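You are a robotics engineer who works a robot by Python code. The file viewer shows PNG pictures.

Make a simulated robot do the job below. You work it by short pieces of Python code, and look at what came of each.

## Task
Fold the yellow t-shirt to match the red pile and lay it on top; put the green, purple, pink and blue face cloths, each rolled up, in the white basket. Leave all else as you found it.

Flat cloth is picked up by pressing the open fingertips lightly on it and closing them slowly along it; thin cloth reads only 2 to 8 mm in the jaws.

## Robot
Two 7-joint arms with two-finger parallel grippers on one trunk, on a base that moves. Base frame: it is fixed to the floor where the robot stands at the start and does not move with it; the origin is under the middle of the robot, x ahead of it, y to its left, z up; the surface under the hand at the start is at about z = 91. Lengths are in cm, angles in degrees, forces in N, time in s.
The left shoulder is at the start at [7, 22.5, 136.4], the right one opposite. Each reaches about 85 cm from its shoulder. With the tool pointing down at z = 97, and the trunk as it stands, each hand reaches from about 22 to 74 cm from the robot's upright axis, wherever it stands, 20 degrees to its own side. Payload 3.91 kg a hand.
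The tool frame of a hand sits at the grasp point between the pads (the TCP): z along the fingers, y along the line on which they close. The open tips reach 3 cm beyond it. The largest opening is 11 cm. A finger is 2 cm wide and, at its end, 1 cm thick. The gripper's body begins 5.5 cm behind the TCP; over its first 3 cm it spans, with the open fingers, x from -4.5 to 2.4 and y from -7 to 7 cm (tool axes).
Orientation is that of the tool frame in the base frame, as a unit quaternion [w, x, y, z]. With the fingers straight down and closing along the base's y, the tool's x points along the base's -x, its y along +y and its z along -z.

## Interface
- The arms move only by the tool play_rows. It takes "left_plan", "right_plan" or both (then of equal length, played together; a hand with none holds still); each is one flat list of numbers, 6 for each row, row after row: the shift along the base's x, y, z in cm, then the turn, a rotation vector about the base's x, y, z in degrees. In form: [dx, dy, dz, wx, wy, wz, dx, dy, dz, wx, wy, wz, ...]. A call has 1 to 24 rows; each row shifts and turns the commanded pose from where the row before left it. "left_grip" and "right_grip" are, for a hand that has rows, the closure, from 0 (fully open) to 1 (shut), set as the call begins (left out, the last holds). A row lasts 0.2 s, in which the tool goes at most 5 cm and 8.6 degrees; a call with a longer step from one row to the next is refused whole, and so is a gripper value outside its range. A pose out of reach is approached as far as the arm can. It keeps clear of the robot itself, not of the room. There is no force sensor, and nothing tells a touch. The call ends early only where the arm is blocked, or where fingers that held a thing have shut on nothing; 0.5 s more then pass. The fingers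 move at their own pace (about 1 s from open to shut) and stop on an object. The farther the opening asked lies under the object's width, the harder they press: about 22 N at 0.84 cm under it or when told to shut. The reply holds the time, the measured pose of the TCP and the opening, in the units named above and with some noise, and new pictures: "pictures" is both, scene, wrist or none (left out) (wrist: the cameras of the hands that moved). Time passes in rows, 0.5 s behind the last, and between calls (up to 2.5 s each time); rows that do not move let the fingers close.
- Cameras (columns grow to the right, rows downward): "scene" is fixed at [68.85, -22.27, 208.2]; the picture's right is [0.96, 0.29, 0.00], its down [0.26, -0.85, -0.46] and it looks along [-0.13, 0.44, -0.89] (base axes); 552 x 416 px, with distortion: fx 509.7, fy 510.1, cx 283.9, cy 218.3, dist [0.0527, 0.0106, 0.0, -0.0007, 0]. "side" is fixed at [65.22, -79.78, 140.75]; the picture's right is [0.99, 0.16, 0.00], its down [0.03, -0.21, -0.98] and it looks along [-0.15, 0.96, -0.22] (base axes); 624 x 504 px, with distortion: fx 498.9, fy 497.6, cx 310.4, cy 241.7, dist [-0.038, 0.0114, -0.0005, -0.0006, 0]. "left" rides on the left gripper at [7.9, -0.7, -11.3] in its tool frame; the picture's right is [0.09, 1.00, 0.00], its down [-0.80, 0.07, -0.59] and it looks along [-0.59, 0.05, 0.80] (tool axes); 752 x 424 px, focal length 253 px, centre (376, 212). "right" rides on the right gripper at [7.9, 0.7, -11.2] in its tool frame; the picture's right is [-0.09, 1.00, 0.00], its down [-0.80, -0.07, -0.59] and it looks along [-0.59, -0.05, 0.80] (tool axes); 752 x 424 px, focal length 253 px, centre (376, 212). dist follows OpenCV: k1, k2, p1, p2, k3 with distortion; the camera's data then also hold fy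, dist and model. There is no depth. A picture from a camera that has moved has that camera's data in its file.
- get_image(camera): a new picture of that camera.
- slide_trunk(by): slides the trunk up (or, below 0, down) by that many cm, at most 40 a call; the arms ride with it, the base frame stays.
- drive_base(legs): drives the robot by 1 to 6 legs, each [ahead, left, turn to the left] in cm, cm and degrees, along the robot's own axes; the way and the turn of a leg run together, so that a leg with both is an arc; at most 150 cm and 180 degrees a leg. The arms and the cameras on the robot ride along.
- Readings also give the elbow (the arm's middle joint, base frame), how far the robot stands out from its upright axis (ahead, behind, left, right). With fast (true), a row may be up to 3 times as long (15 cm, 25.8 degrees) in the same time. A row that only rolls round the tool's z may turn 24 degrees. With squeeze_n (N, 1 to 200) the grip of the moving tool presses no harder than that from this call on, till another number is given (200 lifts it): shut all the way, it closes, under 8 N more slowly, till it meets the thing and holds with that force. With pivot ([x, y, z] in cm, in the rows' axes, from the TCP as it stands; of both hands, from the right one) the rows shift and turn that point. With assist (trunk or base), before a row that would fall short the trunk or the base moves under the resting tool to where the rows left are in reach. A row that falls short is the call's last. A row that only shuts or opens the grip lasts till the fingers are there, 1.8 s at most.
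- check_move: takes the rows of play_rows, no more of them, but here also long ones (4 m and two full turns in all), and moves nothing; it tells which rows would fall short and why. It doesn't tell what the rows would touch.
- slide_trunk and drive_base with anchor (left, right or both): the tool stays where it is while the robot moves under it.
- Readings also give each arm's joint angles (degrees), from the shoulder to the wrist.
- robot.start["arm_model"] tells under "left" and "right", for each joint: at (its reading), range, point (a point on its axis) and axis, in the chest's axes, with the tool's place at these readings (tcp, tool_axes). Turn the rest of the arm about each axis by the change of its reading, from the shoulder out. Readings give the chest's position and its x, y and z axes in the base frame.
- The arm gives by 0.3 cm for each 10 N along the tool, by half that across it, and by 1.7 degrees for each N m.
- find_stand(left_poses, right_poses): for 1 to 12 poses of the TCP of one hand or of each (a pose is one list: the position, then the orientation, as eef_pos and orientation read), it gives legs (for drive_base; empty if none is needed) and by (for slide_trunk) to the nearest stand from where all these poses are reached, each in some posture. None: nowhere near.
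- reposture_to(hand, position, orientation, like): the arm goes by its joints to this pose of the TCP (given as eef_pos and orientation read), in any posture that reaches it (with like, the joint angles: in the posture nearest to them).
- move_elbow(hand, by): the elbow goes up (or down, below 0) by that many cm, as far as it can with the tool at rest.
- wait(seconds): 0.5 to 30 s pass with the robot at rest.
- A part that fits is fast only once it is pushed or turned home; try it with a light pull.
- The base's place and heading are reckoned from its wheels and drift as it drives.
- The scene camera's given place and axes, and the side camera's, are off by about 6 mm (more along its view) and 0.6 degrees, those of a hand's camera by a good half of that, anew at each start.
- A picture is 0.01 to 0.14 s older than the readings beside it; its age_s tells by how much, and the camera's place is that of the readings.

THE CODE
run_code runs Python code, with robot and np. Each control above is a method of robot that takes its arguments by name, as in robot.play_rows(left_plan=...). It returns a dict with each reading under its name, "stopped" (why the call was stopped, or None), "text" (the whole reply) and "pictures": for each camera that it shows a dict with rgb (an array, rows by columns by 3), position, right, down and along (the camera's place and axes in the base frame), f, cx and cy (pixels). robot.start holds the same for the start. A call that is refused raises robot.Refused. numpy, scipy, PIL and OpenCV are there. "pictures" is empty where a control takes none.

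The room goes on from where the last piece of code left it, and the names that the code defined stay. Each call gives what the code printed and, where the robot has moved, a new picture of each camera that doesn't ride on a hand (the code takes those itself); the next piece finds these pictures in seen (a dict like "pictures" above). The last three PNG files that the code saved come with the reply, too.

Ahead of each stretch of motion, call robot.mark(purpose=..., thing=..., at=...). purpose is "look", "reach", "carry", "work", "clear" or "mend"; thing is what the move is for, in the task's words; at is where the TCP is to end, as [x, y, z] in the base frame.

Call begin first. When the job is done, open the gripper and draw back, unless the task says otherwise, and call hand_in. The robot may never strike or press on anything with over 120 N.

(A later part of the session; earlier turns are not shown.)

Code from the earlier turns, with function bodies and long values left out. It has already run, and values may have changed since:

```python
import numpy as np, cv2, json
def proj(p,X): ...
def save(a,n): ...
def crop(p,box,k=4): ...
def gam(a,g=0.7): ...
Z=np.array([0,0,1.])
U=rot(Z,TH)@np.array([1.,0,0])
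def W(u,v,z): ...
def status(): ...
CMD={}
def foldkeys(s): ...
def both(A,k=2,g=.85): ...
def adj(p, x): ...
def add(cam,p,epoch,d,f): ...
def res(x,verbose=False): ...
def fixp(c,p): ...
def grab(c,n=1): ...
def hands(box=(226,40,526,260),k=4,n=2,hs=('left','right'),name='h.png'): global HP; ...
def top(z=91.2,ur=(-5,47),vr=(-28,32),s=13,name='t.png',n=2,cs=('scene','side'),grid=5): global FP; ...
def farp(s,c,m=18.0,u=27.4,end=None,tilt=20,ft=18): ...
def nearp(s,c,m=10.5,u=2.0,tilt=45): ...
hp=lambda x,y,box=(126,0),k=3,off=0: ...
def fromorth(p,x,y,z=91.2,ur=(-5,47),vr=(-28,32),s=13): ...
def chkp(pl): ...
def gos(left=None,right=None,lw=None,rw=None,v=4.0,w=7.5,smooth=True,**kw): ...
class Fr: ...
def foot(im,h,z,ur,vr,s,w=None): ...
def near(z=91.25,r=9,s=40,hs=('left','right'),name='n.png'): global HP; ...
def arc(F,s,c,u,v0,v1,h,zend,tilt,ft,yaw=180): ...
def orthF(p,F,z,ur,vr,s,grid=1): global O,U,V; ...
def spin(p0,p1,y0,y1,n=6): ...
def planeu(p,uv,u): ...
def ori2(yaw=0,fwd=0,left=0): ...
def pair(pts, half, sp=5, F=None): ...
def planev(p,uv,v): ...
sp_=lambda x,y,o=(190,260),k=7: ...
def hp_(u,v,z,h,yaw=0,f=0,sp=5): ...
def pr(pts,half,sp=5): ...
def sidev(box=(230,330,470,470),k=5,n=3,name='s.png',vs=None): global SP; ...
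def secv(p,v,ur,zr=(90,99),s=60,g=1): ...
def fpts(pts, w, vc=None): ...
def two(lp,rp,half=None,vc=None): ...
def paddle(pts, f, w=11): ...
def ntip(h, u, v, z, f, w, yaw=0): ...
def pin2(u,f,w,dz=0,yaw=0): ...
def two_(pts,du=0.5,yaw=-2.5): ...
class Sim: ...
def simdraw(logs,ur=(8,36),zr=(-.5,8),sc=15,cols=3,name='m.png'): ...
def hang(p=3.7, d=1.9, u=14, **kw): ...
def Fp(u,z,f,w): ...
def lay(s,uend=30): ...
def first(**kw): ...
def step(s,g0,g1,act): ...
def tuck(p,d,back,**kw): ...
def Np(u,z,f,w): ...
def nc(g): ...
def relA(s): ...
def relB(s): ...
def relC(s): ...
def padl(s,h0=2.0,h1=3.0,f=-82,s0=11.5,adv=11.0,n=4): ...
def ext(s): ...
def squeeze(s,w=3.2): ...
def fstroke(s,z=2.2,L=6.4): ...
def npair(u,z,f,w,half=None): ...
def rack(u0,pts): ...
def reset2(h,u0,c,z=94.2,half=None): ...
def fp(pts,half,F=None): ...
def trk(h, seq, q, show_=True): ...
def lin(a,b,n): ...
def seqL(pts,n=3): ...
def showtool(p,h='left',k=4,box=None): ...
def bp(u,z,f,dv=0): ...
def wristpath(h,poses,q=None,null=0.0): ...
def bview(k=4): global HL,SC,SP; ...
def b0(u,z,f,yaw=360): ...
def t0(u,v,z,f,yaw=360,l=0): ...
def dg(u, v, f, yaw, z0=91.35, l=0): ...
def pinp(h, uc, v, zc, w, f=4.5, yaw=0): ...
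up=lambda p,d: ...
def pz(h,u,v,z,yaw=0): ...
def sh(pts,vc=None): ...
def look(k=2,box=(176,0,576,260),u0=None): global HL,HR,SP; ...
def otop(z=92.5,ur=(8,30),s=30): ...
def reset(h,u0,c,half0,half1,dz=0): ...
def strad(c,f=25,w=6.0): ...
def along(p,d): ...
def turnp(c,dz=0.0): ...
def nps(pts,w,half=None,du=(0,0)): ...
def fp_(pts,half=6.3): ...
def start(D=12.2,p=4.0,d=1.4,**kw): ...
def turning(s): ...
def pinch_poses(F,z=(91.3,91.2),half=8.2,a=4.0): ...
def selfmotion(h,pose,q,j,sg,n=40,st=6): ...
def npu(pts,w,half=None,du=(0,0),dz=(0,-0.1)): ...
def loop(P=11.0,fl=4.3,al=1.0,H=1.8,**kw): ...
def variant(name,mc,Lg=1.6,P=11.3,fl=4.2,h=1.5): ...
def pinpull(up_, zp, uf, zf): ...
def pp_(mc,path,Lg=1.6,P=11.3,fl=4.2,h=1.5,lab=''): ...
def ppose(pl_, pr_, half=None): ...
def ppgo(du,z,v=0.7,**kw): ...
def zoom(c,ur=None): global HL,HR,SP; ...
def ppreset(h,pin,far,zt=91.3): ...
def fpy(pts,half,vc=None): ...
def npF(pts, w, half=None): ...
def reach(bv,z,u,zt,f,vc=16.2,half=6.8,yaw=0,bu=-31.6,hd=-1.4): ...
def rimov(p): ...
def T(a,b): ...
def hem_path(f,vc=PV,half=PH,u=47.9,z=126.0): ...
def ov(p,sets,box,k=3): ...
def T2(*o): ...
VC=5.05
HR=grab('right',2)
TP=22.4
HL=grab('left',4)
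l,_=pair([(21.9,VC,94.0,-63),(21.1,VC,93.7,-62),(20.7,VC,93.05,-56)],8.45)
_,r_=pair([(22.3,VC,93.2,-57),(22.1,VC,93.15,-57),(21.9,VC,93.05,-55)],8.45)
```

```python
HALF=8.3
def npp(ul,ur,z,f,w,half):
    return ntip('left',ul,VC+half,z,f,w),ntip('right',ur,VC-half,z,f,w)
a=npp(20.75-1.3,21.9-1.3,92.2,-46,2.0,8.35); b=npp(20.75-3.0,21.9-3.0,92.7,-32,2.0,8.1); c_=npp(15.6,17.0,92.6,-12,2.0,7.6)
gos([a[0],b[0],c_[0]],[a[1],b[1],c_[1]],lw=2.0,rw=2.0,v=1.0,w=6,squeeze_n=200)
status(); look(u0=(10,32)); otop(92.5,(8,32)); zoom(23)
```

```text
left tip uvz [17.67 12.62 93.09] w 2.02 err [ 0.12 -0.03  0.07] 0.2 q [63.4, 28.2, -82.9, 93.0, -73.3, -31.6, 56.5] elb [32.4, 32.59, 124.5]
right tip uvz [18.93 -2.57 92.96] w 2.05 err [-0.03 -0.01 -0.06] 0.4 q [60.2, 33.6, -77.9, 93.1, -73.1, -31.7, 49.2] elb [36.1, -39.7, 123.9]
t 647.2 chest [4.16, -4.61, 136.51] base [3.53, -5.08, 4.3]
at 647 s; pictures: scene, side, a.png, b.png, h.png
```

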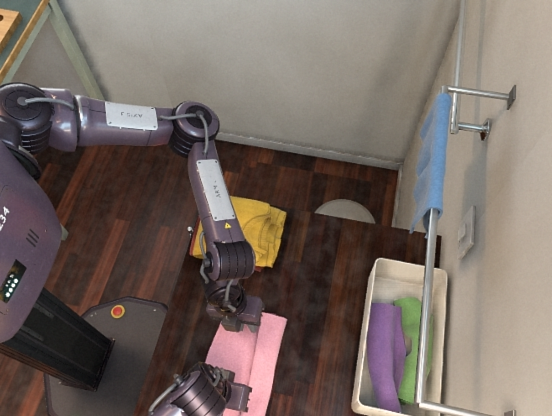

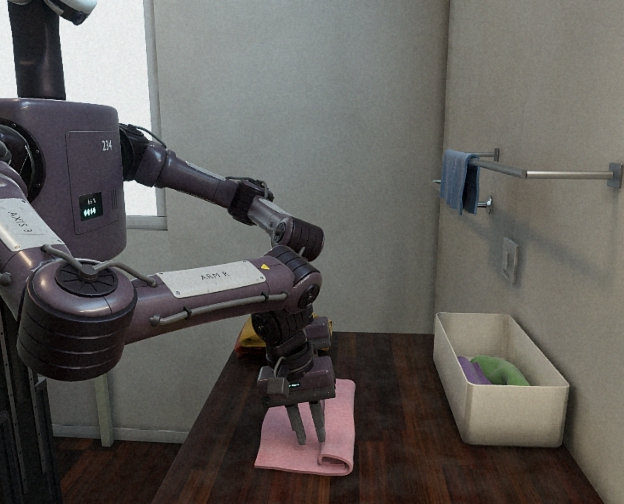

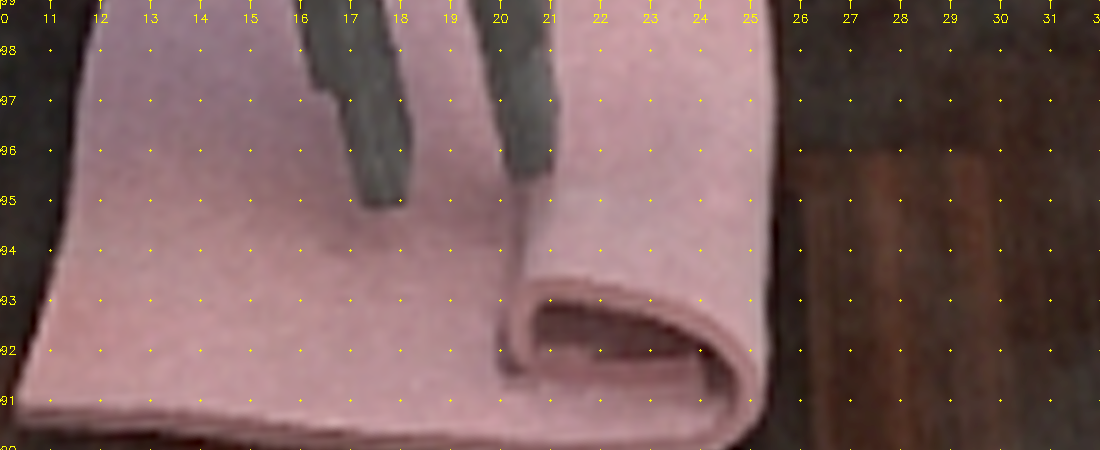

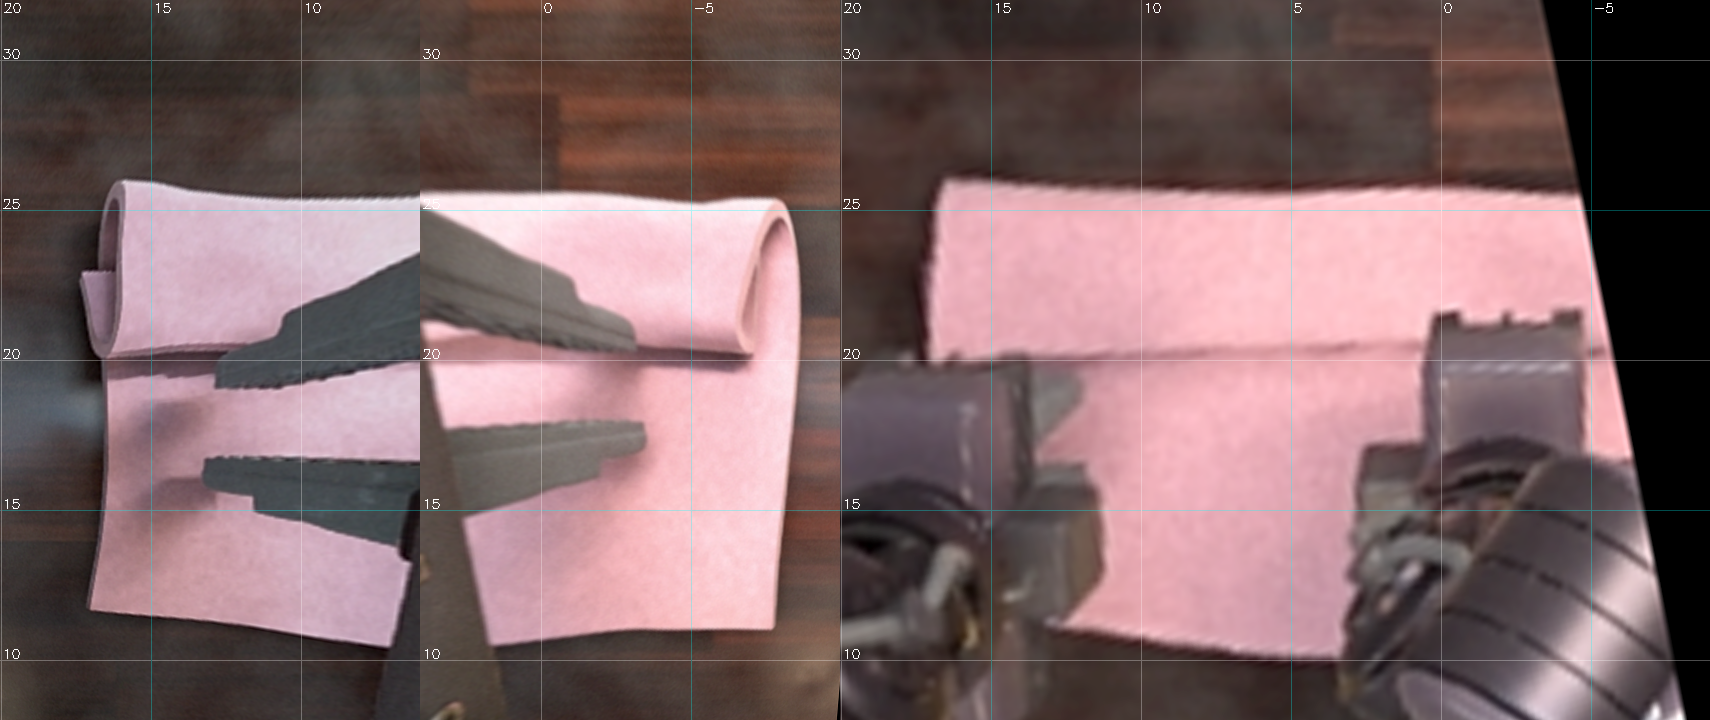

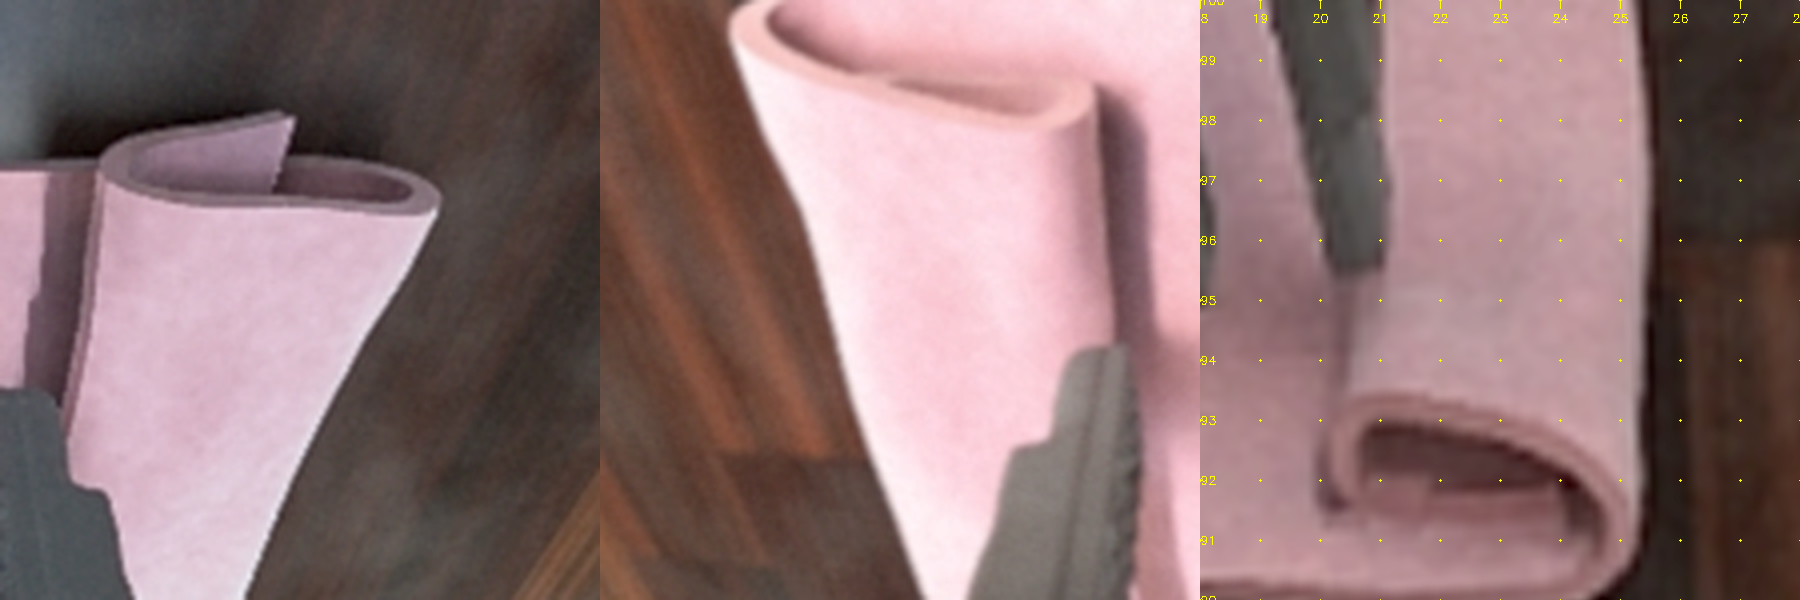

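```python
HALF=7.6
def pinw(wl,wr,zl=91.3,zr=91.2,f=-9):
    return ntip('left',15.8,VC+HALF,zl,f,wl),ntip('right',16.0,VC-HALF,zr,f,wr)
a=pinw(2,2,92.4,92.4); b=pinw(2,2)
gos([a[0],b[0]],[a[1],b[1]],v=0.6,w=5)
c_=pinw(3.2,2.7)
gos([c_[0]],[c_[1]],lw=3.2,rw=2.7,v=0.3,w=5)
c_=pinw(4.3,3.3)
gos([c_[0]],[c_[1]],lw=4.3,rw=3.3,v=0.3,w=5)
status(); look(u0=(10,32)); otop(92.5,(8,32)); zoom(23.5)
```

```text
left tip uvz [18.98 12.62 91.93] w 4.3 err [ 0.09 -0.02  0.14] 0.3 q [63.6, 25.6, -82.5, 85.4, -73.1, -27.6, 52.3] elb [33.0, 31.4, 124.4]
right tip uvz [18.58 -2.6  91.72] w 3.35 err [-0.02 -0.03  0.11] 0.5 q [59.8, 31.8, -77.9, 88.9, -74.1, -29.0, 47.7] elb [36.4, -38.9, 123.6]
t 650.6 chest [4.01, -4.6, 136.52] base [3.53, -5.08, 4.3]
at 651 s; pictures: scene, side, a.png, b.png, h.png
```

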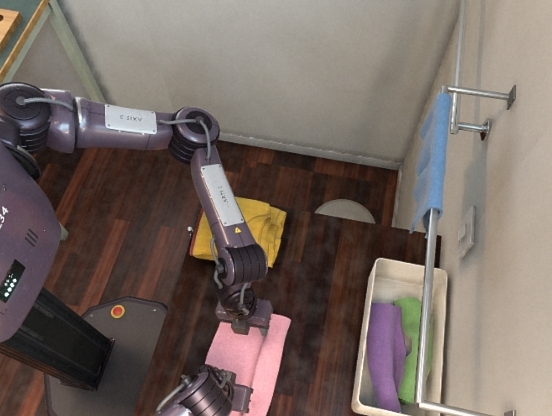

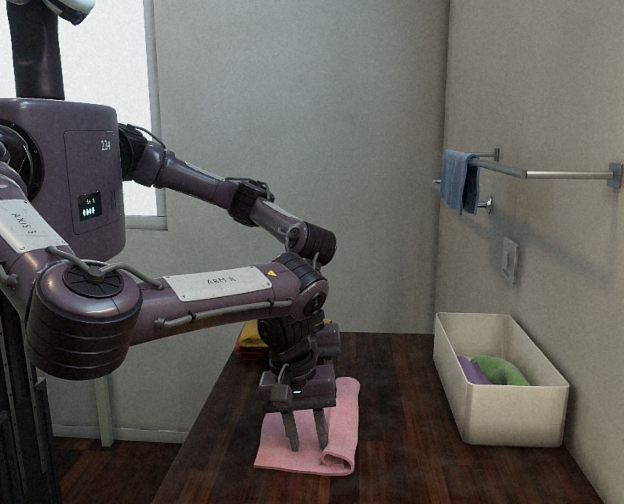

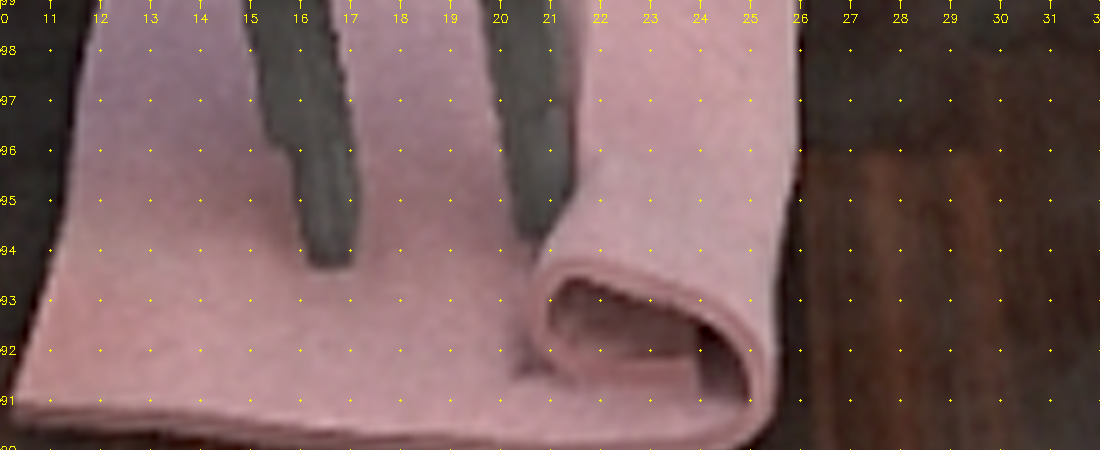

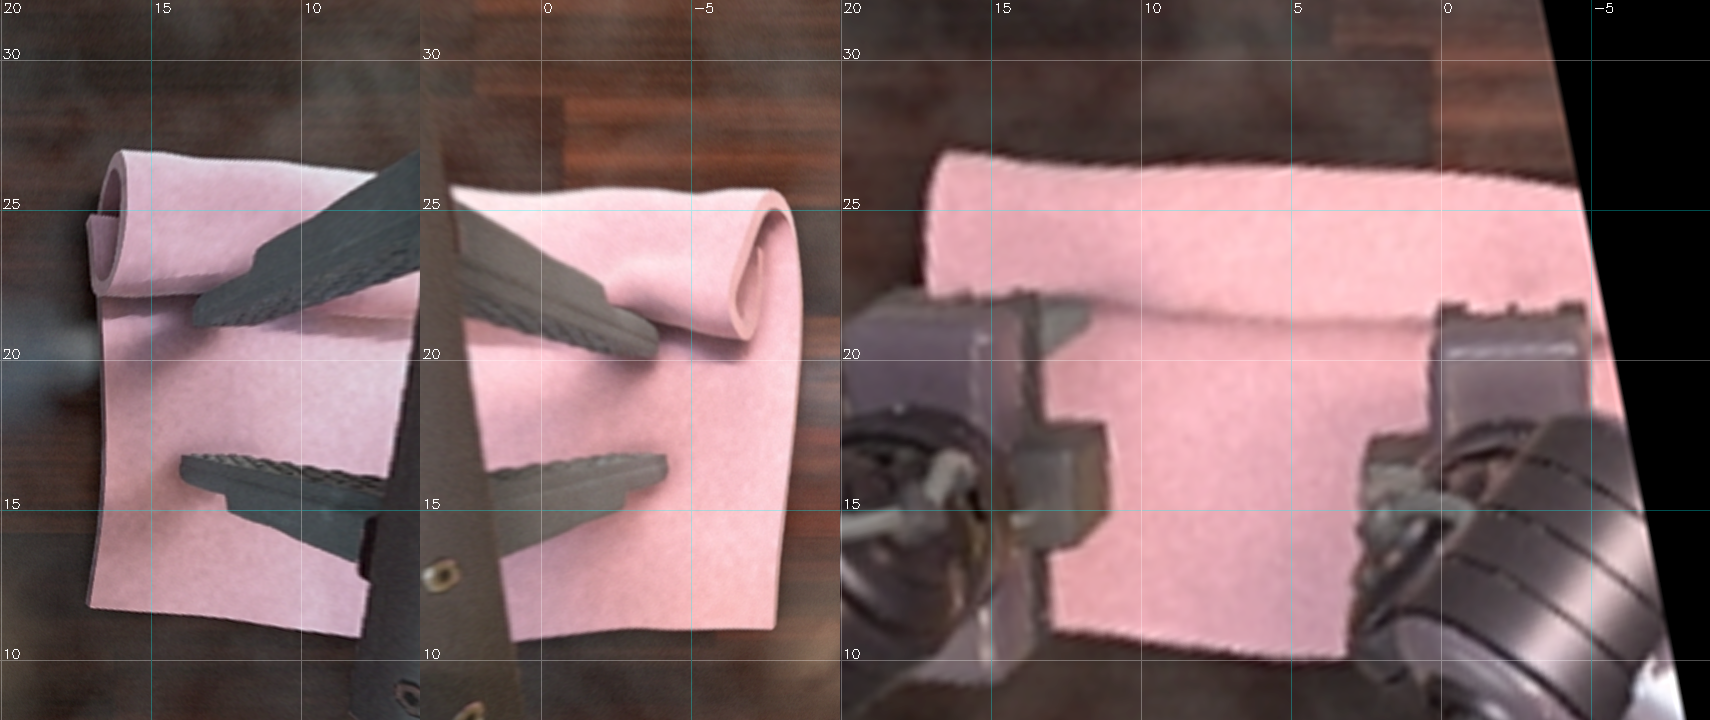

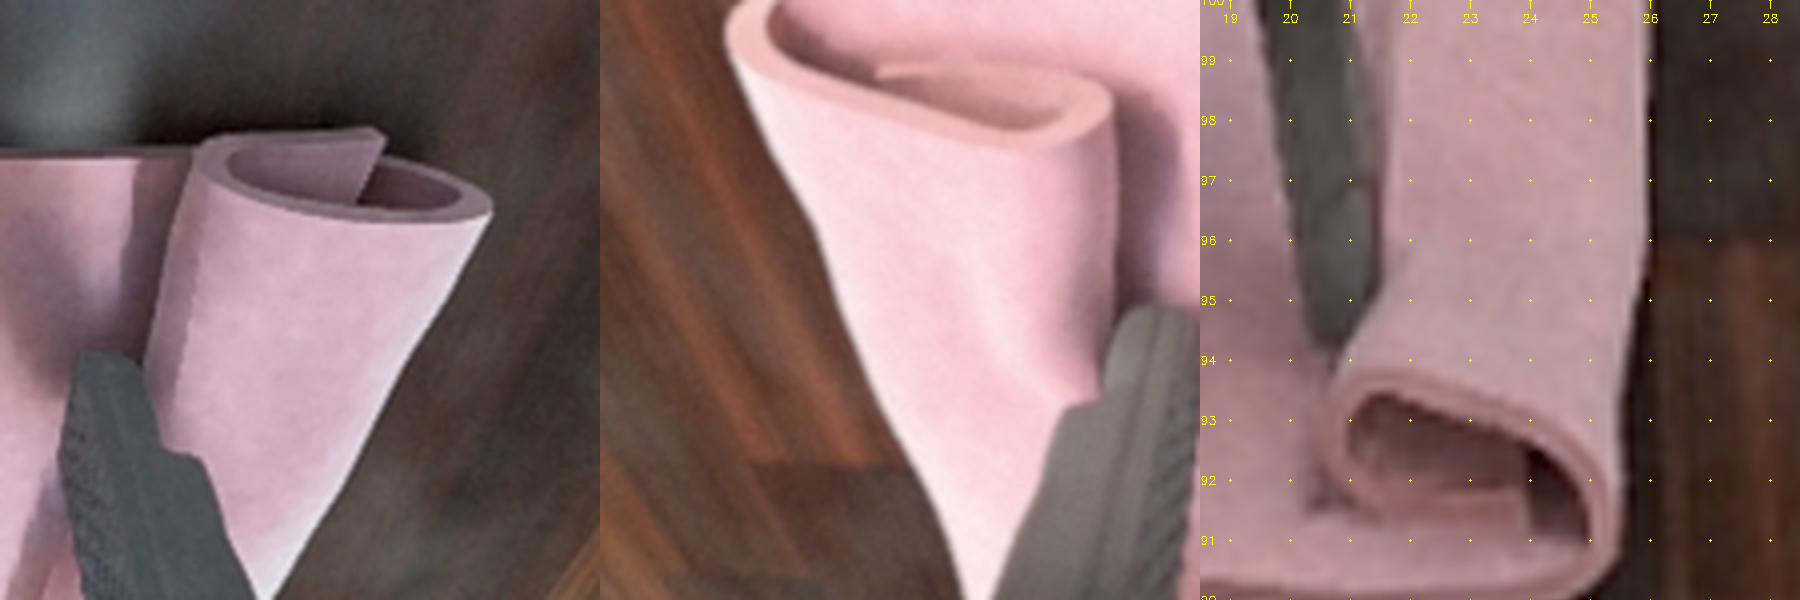

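```python
HALF=7.2; VC=4.8
bL,bR=26.7,25.95; pL,pR=bL-11.25,bR-11.25
a,b,wl,wr=ppose((pL,bL+0.65,91.7),(pR,bR+0.65,91.7)); print(wl,wr)
cl=(CMD['left'][0]+3*CMD['left'][1][:,2],CMD['left'][1]); cr=(CMD['right'][0]+3*CMD['right'][1][:,2],CMD['right'][1])
gos([(cl[0]+Z*2.9-U*0.3,cl[1])],[(cr[0]+Z*2.9-U*0.3,cr[1])],v=1.6,w=5)
gos([up(a,4.0),up(a,3.4)],[up(b,4.0),up(b,3.4)],lw=min(wl,11),rw=min(wr,11),v=0.8,w=5)
gos([up(a,0.8),a],[up(b,0.8),b],v=0.9,w=5)
status(); look(u0=(10,32)); otop(92.5,(8,32)); zoom(23.5)
```

```text
10.906720791217033 10.908505363814552
left tip uvz [22.03 12.03 91.65] w 10.94 err [0.13 0.06 0.14] 0.3 q [74.3, 18.0, -95.1, 70.6, -70.0, -9.1, 51.2] elb [36.2, 27.8, 128.5]
right tip uvz [21.17 -2.45 91.58] w 10.93 err [ 0.03 -0.04  0.14] 0.2 q [74.4, 25.6, -95.6, 77.1, -69.5, -9.6, 49.4] elb [39.8, -35.6, 128.8]
t 654.8 chest [4.15, -4.6, 136.51] base [3.53, -5.08, 4.2]
at 655 s; pictures: scene, side, a.png, b.png, h.png
```

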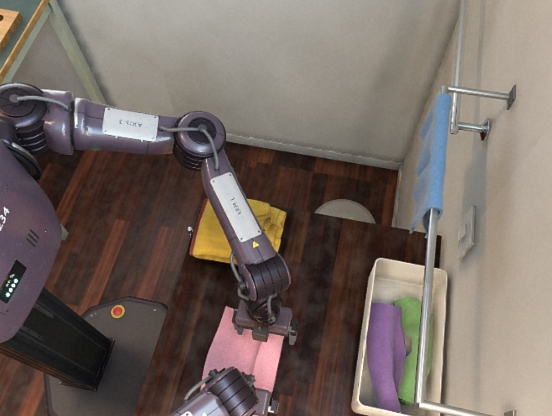

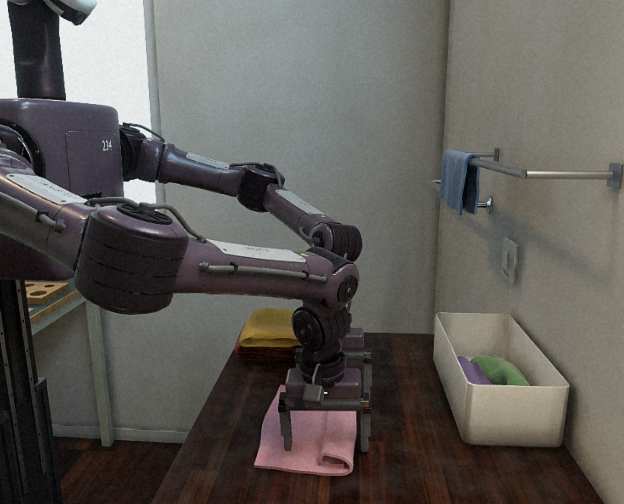

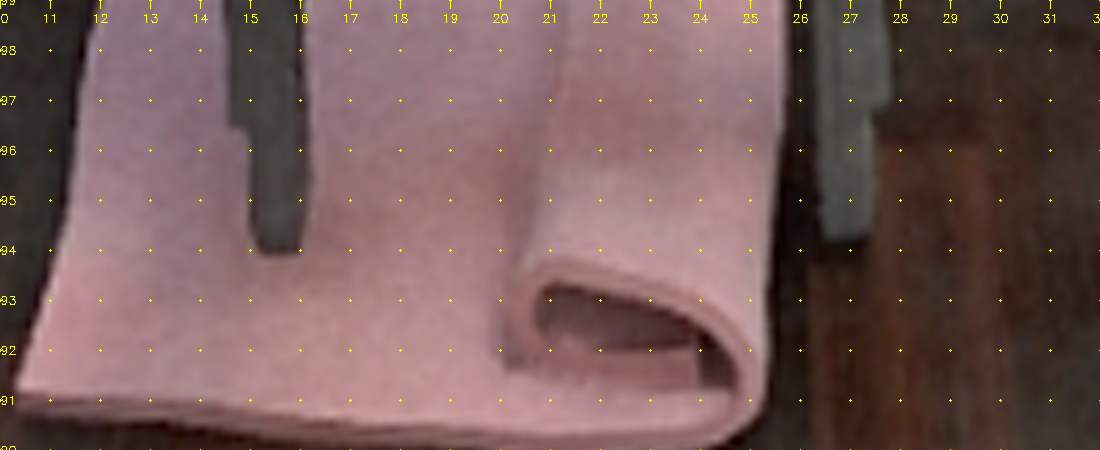

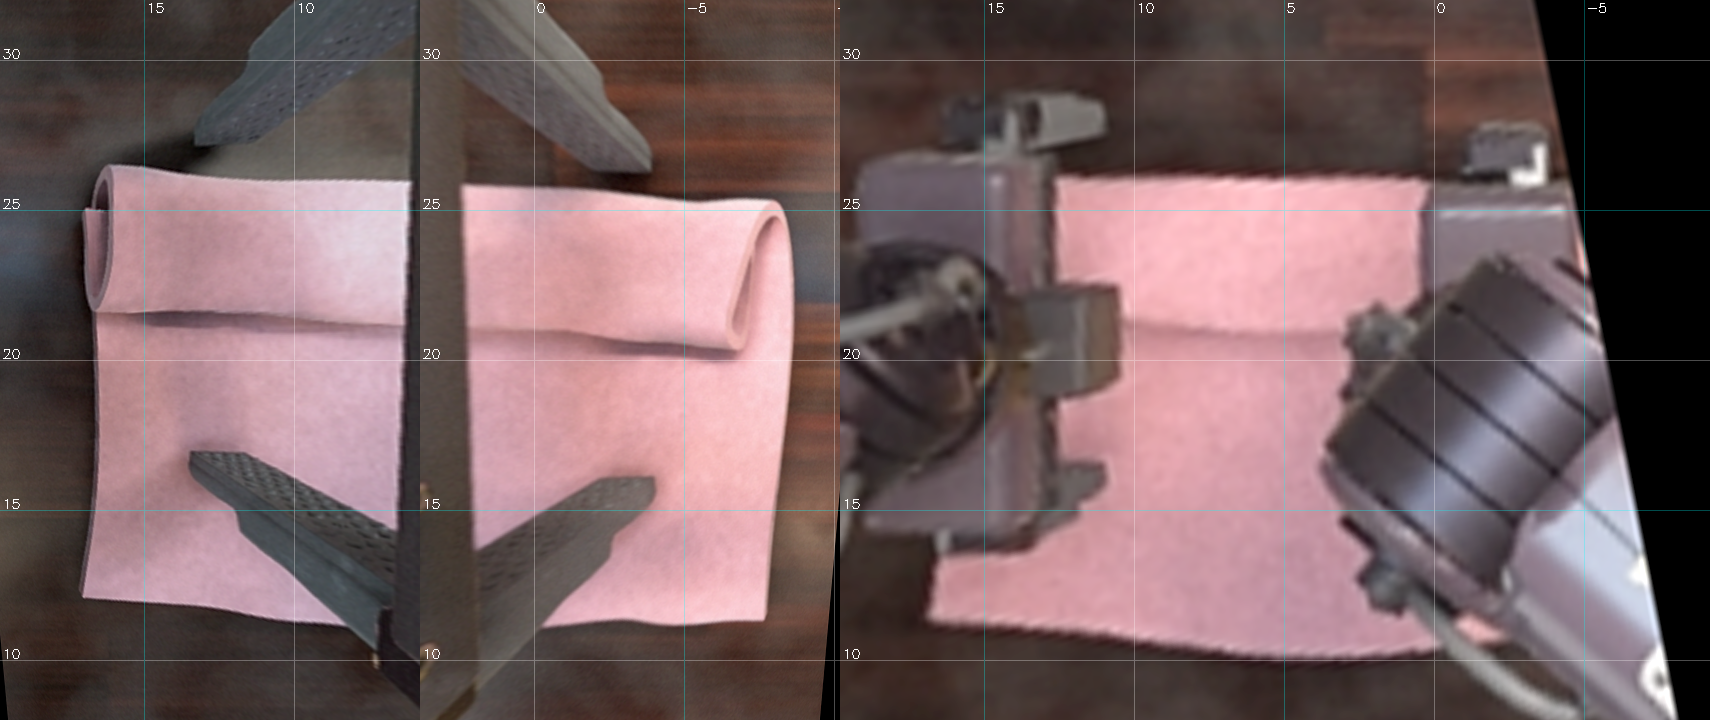

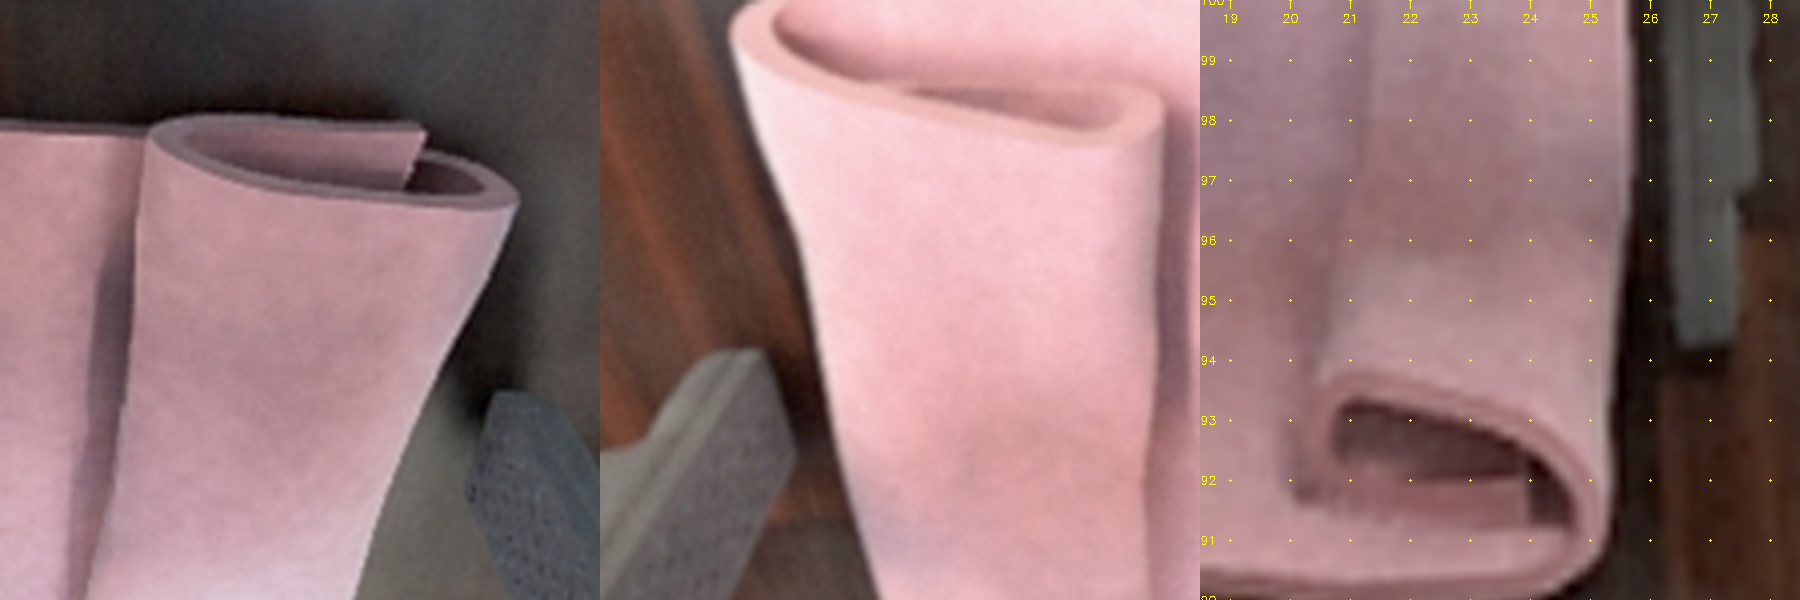

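```python
bL,bR=26.4,25.75
ppgo(-1.5,92.1,v=0.5); ppgo(-3.3,92.9,v=0.5)
status(); look(u0=(10,32)); otop(92.5,(8,32)); zoom(21)
```

```text
left tip uvz [19.84 12.   92.32] w 6.7 err [0.09 0.01 0.12] 0.3 q [73.2, 25.0, -96.0, 87.9, -65.3, -22.5, 58.1] elb [34.7, 31.2, 128.2]
right tip uvz [19.13 -2.38 92.25] w 6.73 err [0.07 0.03 0.12] 0.2 q [73.0, 33.0, -96.4, 93.5, -63.6, -22.8, 54.7] elb [38.3, -39.3, 128.6]
t 657.3 chest [4.11, -4.6, 136.49] base [3.53, -5.08, 4.3]
at 657 s; pictures: scene, side, a.png, b.png, h.png
```

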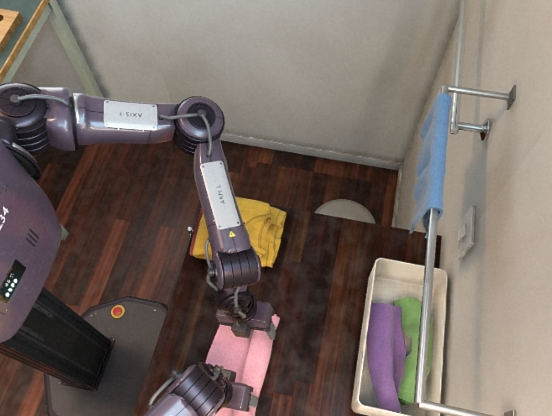

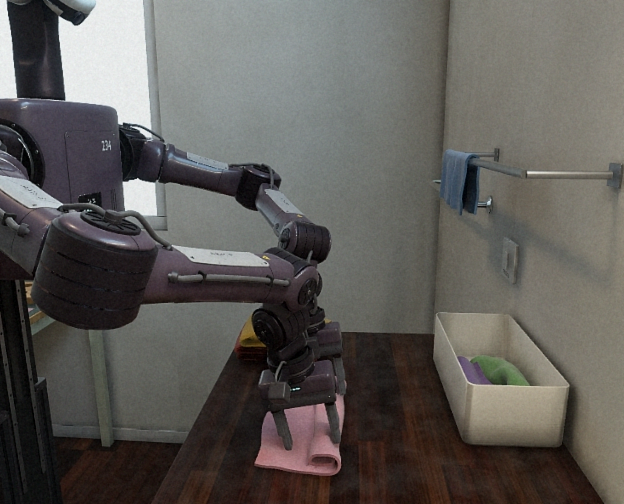

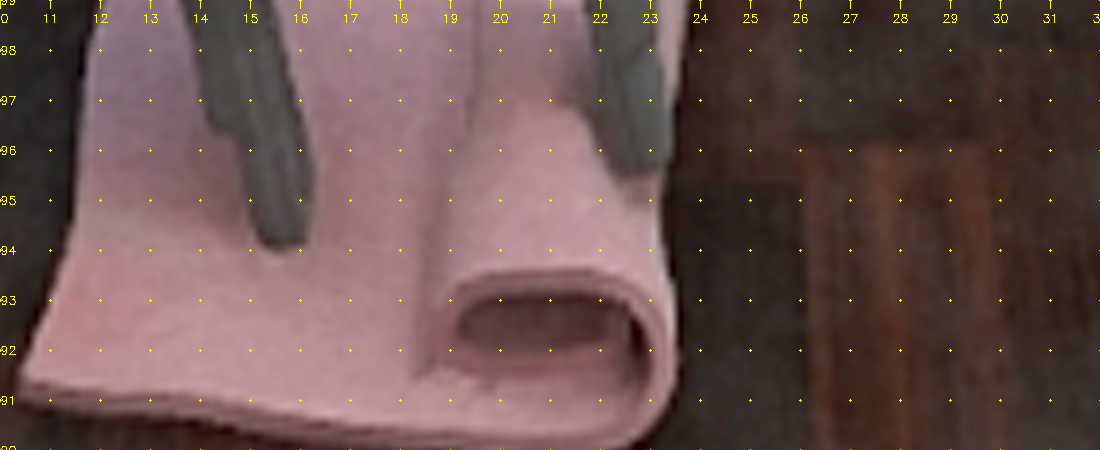

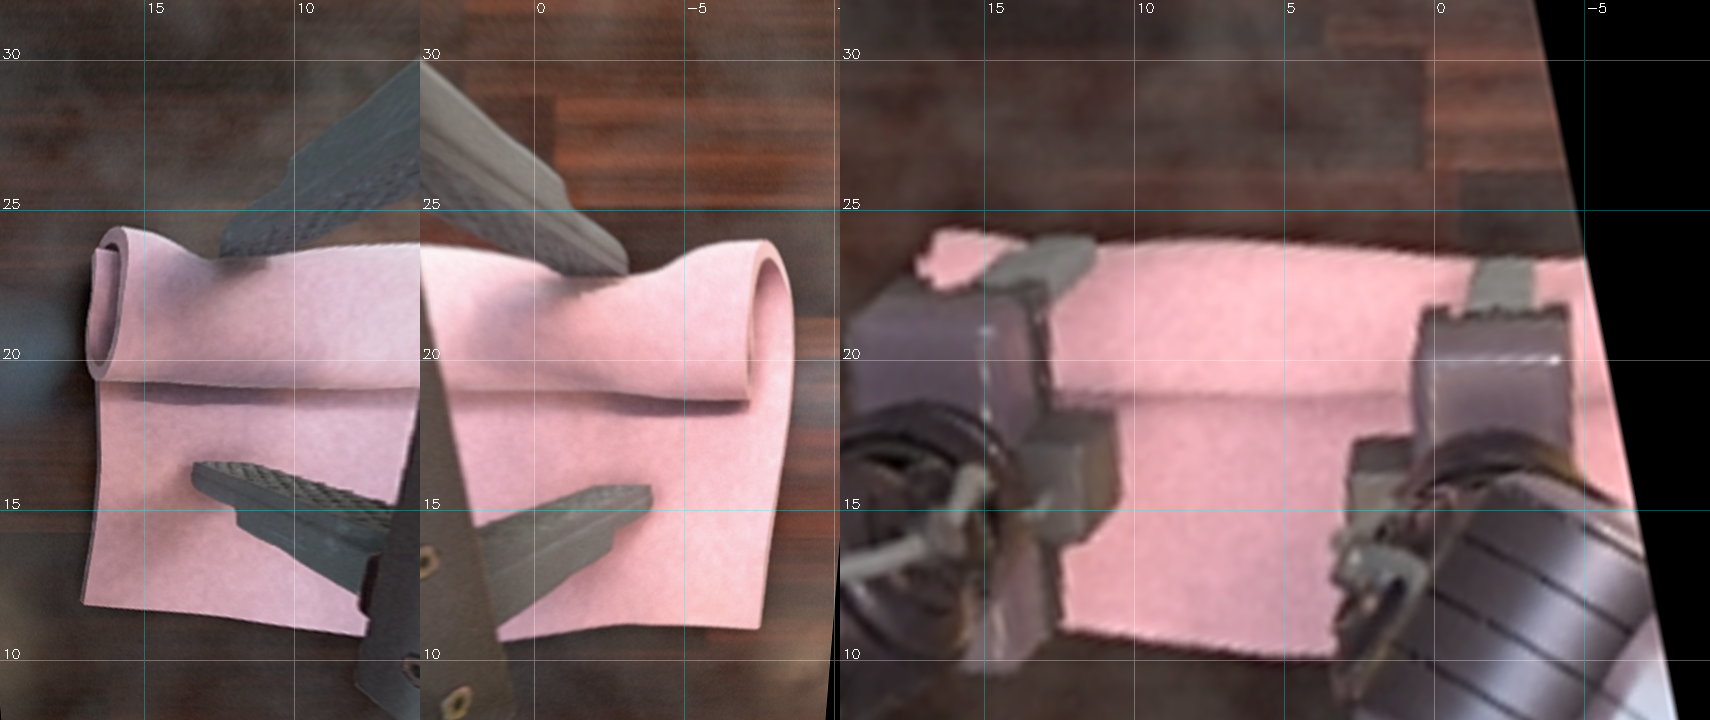

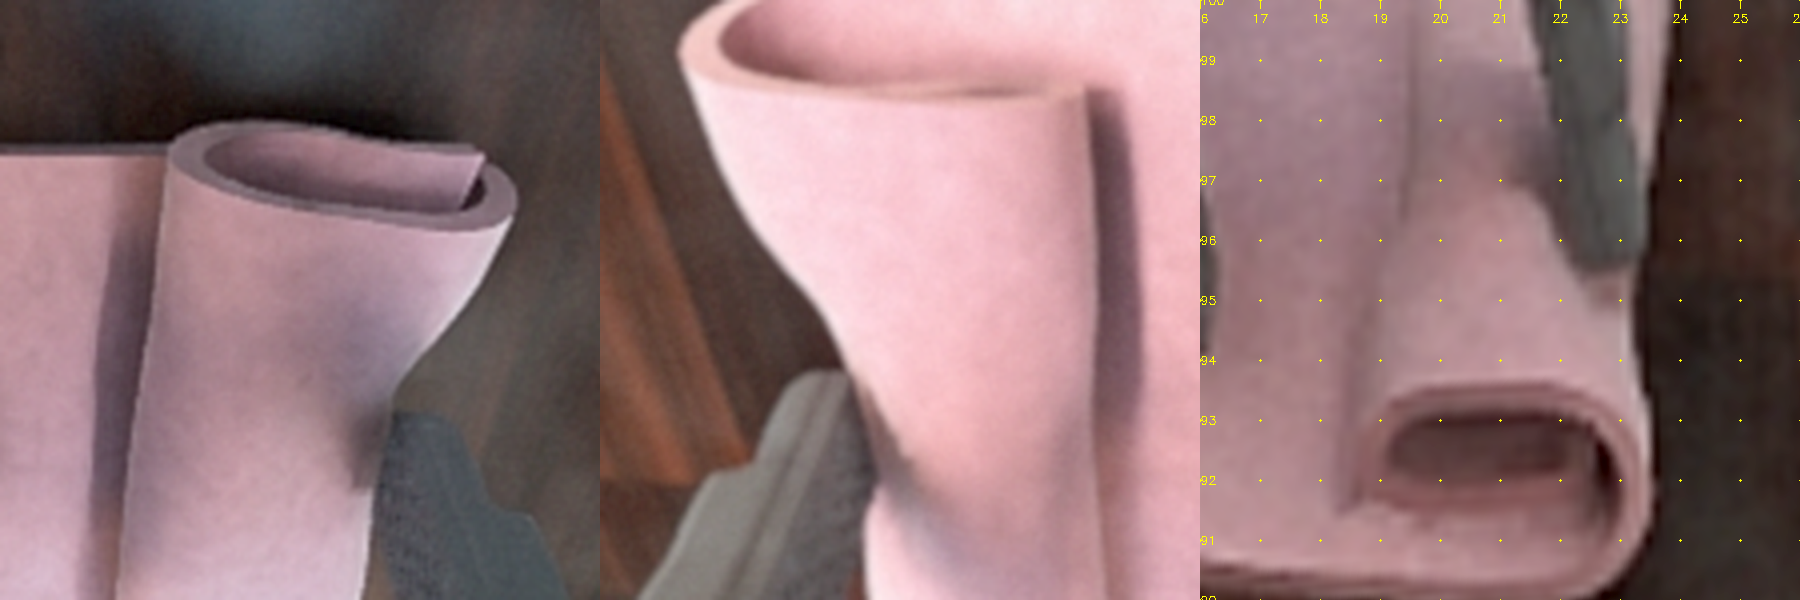

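```python
ppgo(-5,93.3,v=0.5)
status(); look(u0=(10,32)); otop(92.5,(8,32)); zoom(19.8)
```

```text
left tip uvz [19.   11.99 92.59] w 5.24 err [0.11 0.01 0.13] 0.4 q [72.4, 28.0, -97.6, 95.5, -61.2, -31.4, 60.0] elb [33.8, 32.6, 128.0]
right tip uvz [18.26 -2.41 92.5 ] w 5.26 err [0.05 0.   0.11] 0.3 q [71.9, 36.3, -97.9, 100.9, -59.0, -31.8, 55.5] elb [37.4, -40.8, 128.4]
t 658.5 chest [4.05, -4.59, 136.5] base [3.53, -5.08, 4.3]
at 658 s; pictures: scene, side, a.png, b.png, h.png
```

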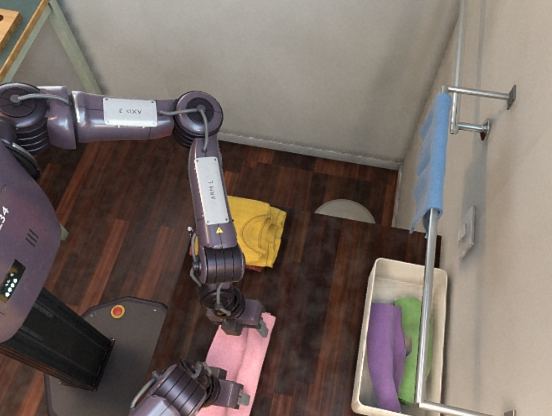

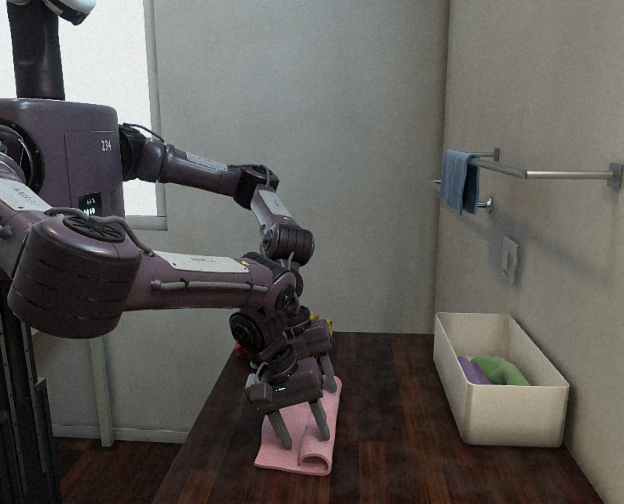

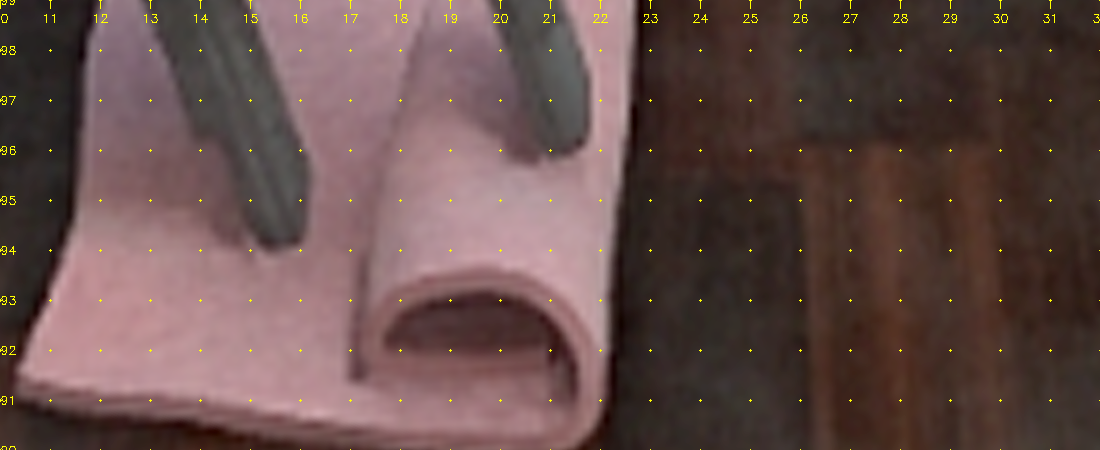

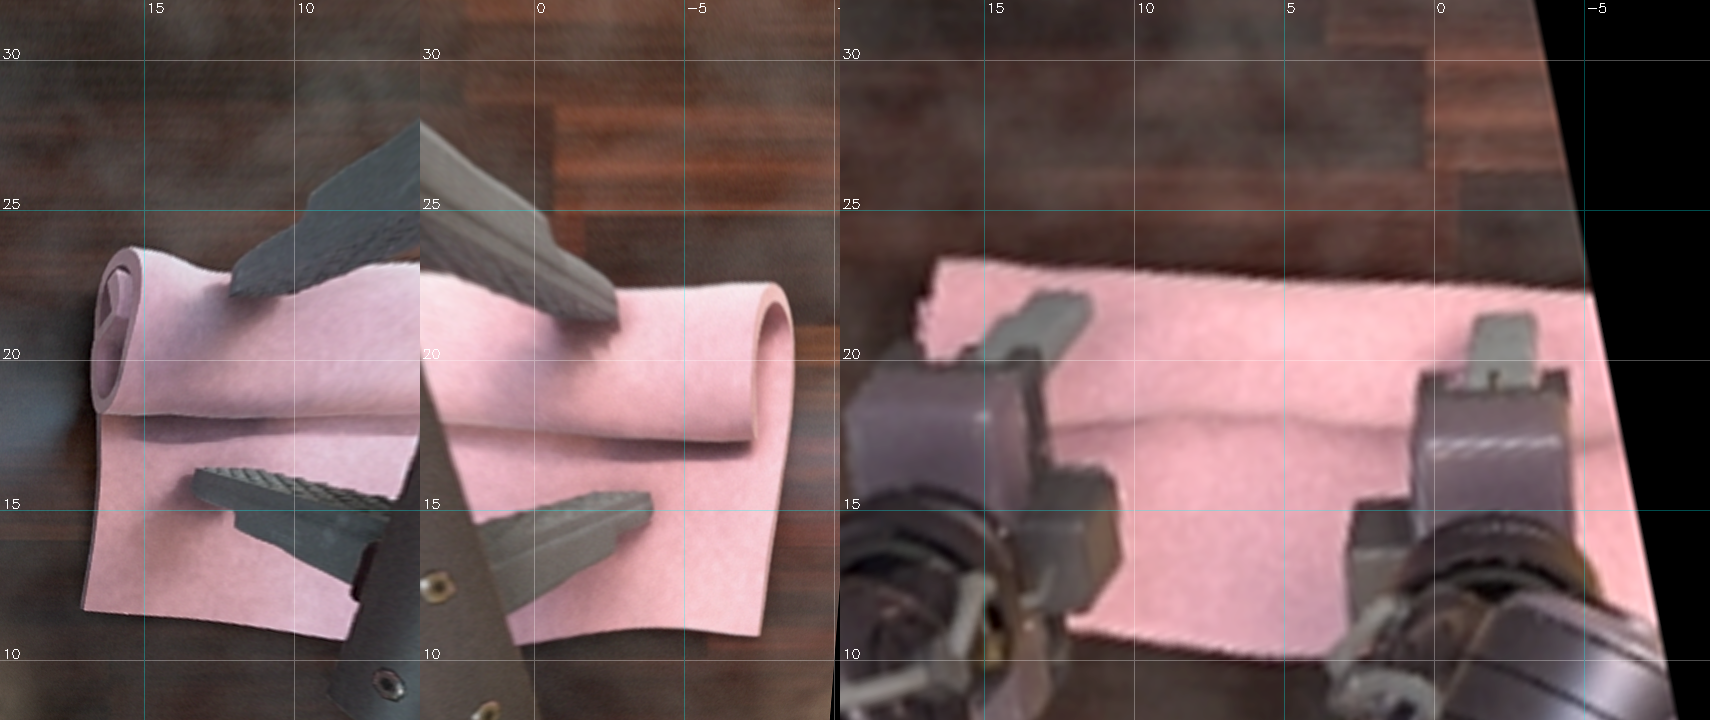

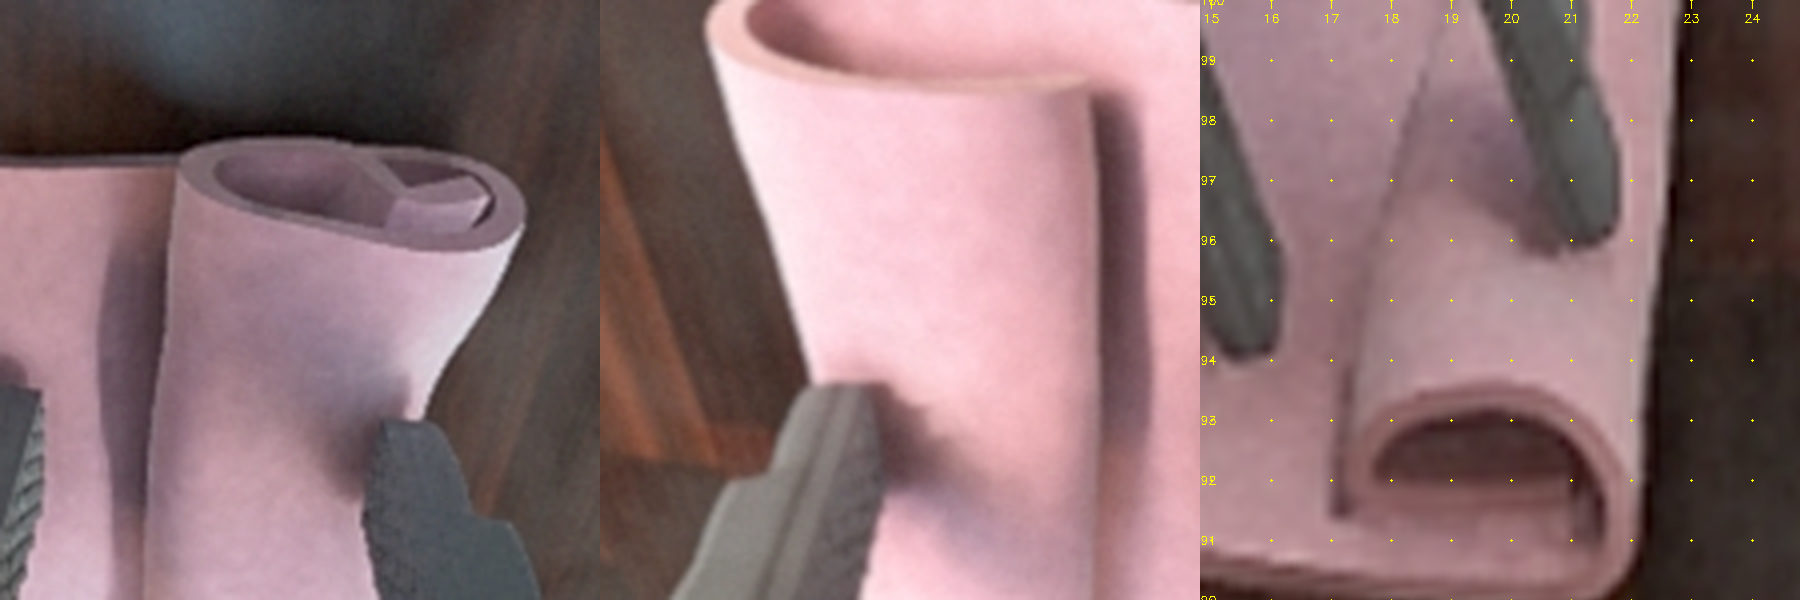

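```python
SP=grab('side',8); HL=grab('left',4)
a=secv(SP,-6.5,(16,24),(89,96),110)
g=a.astype(float); g=(g-g.min())/(np.percentile(g,99)-g.min()); a=(np.clip(g,0,1)**0.7*255).astype(np.uint8)
x,y=np.array(proj(HL,np.array([W(20.5,16.8,92.6)])))[0].astype(int)
b=gam(crop(HL,(x-55,y-35,x+55,y+42),10),.75)
save(np.hstack([a[:770],b[:770]]),'h.png')
```

```text
at 658 s; pictures: h.png
```

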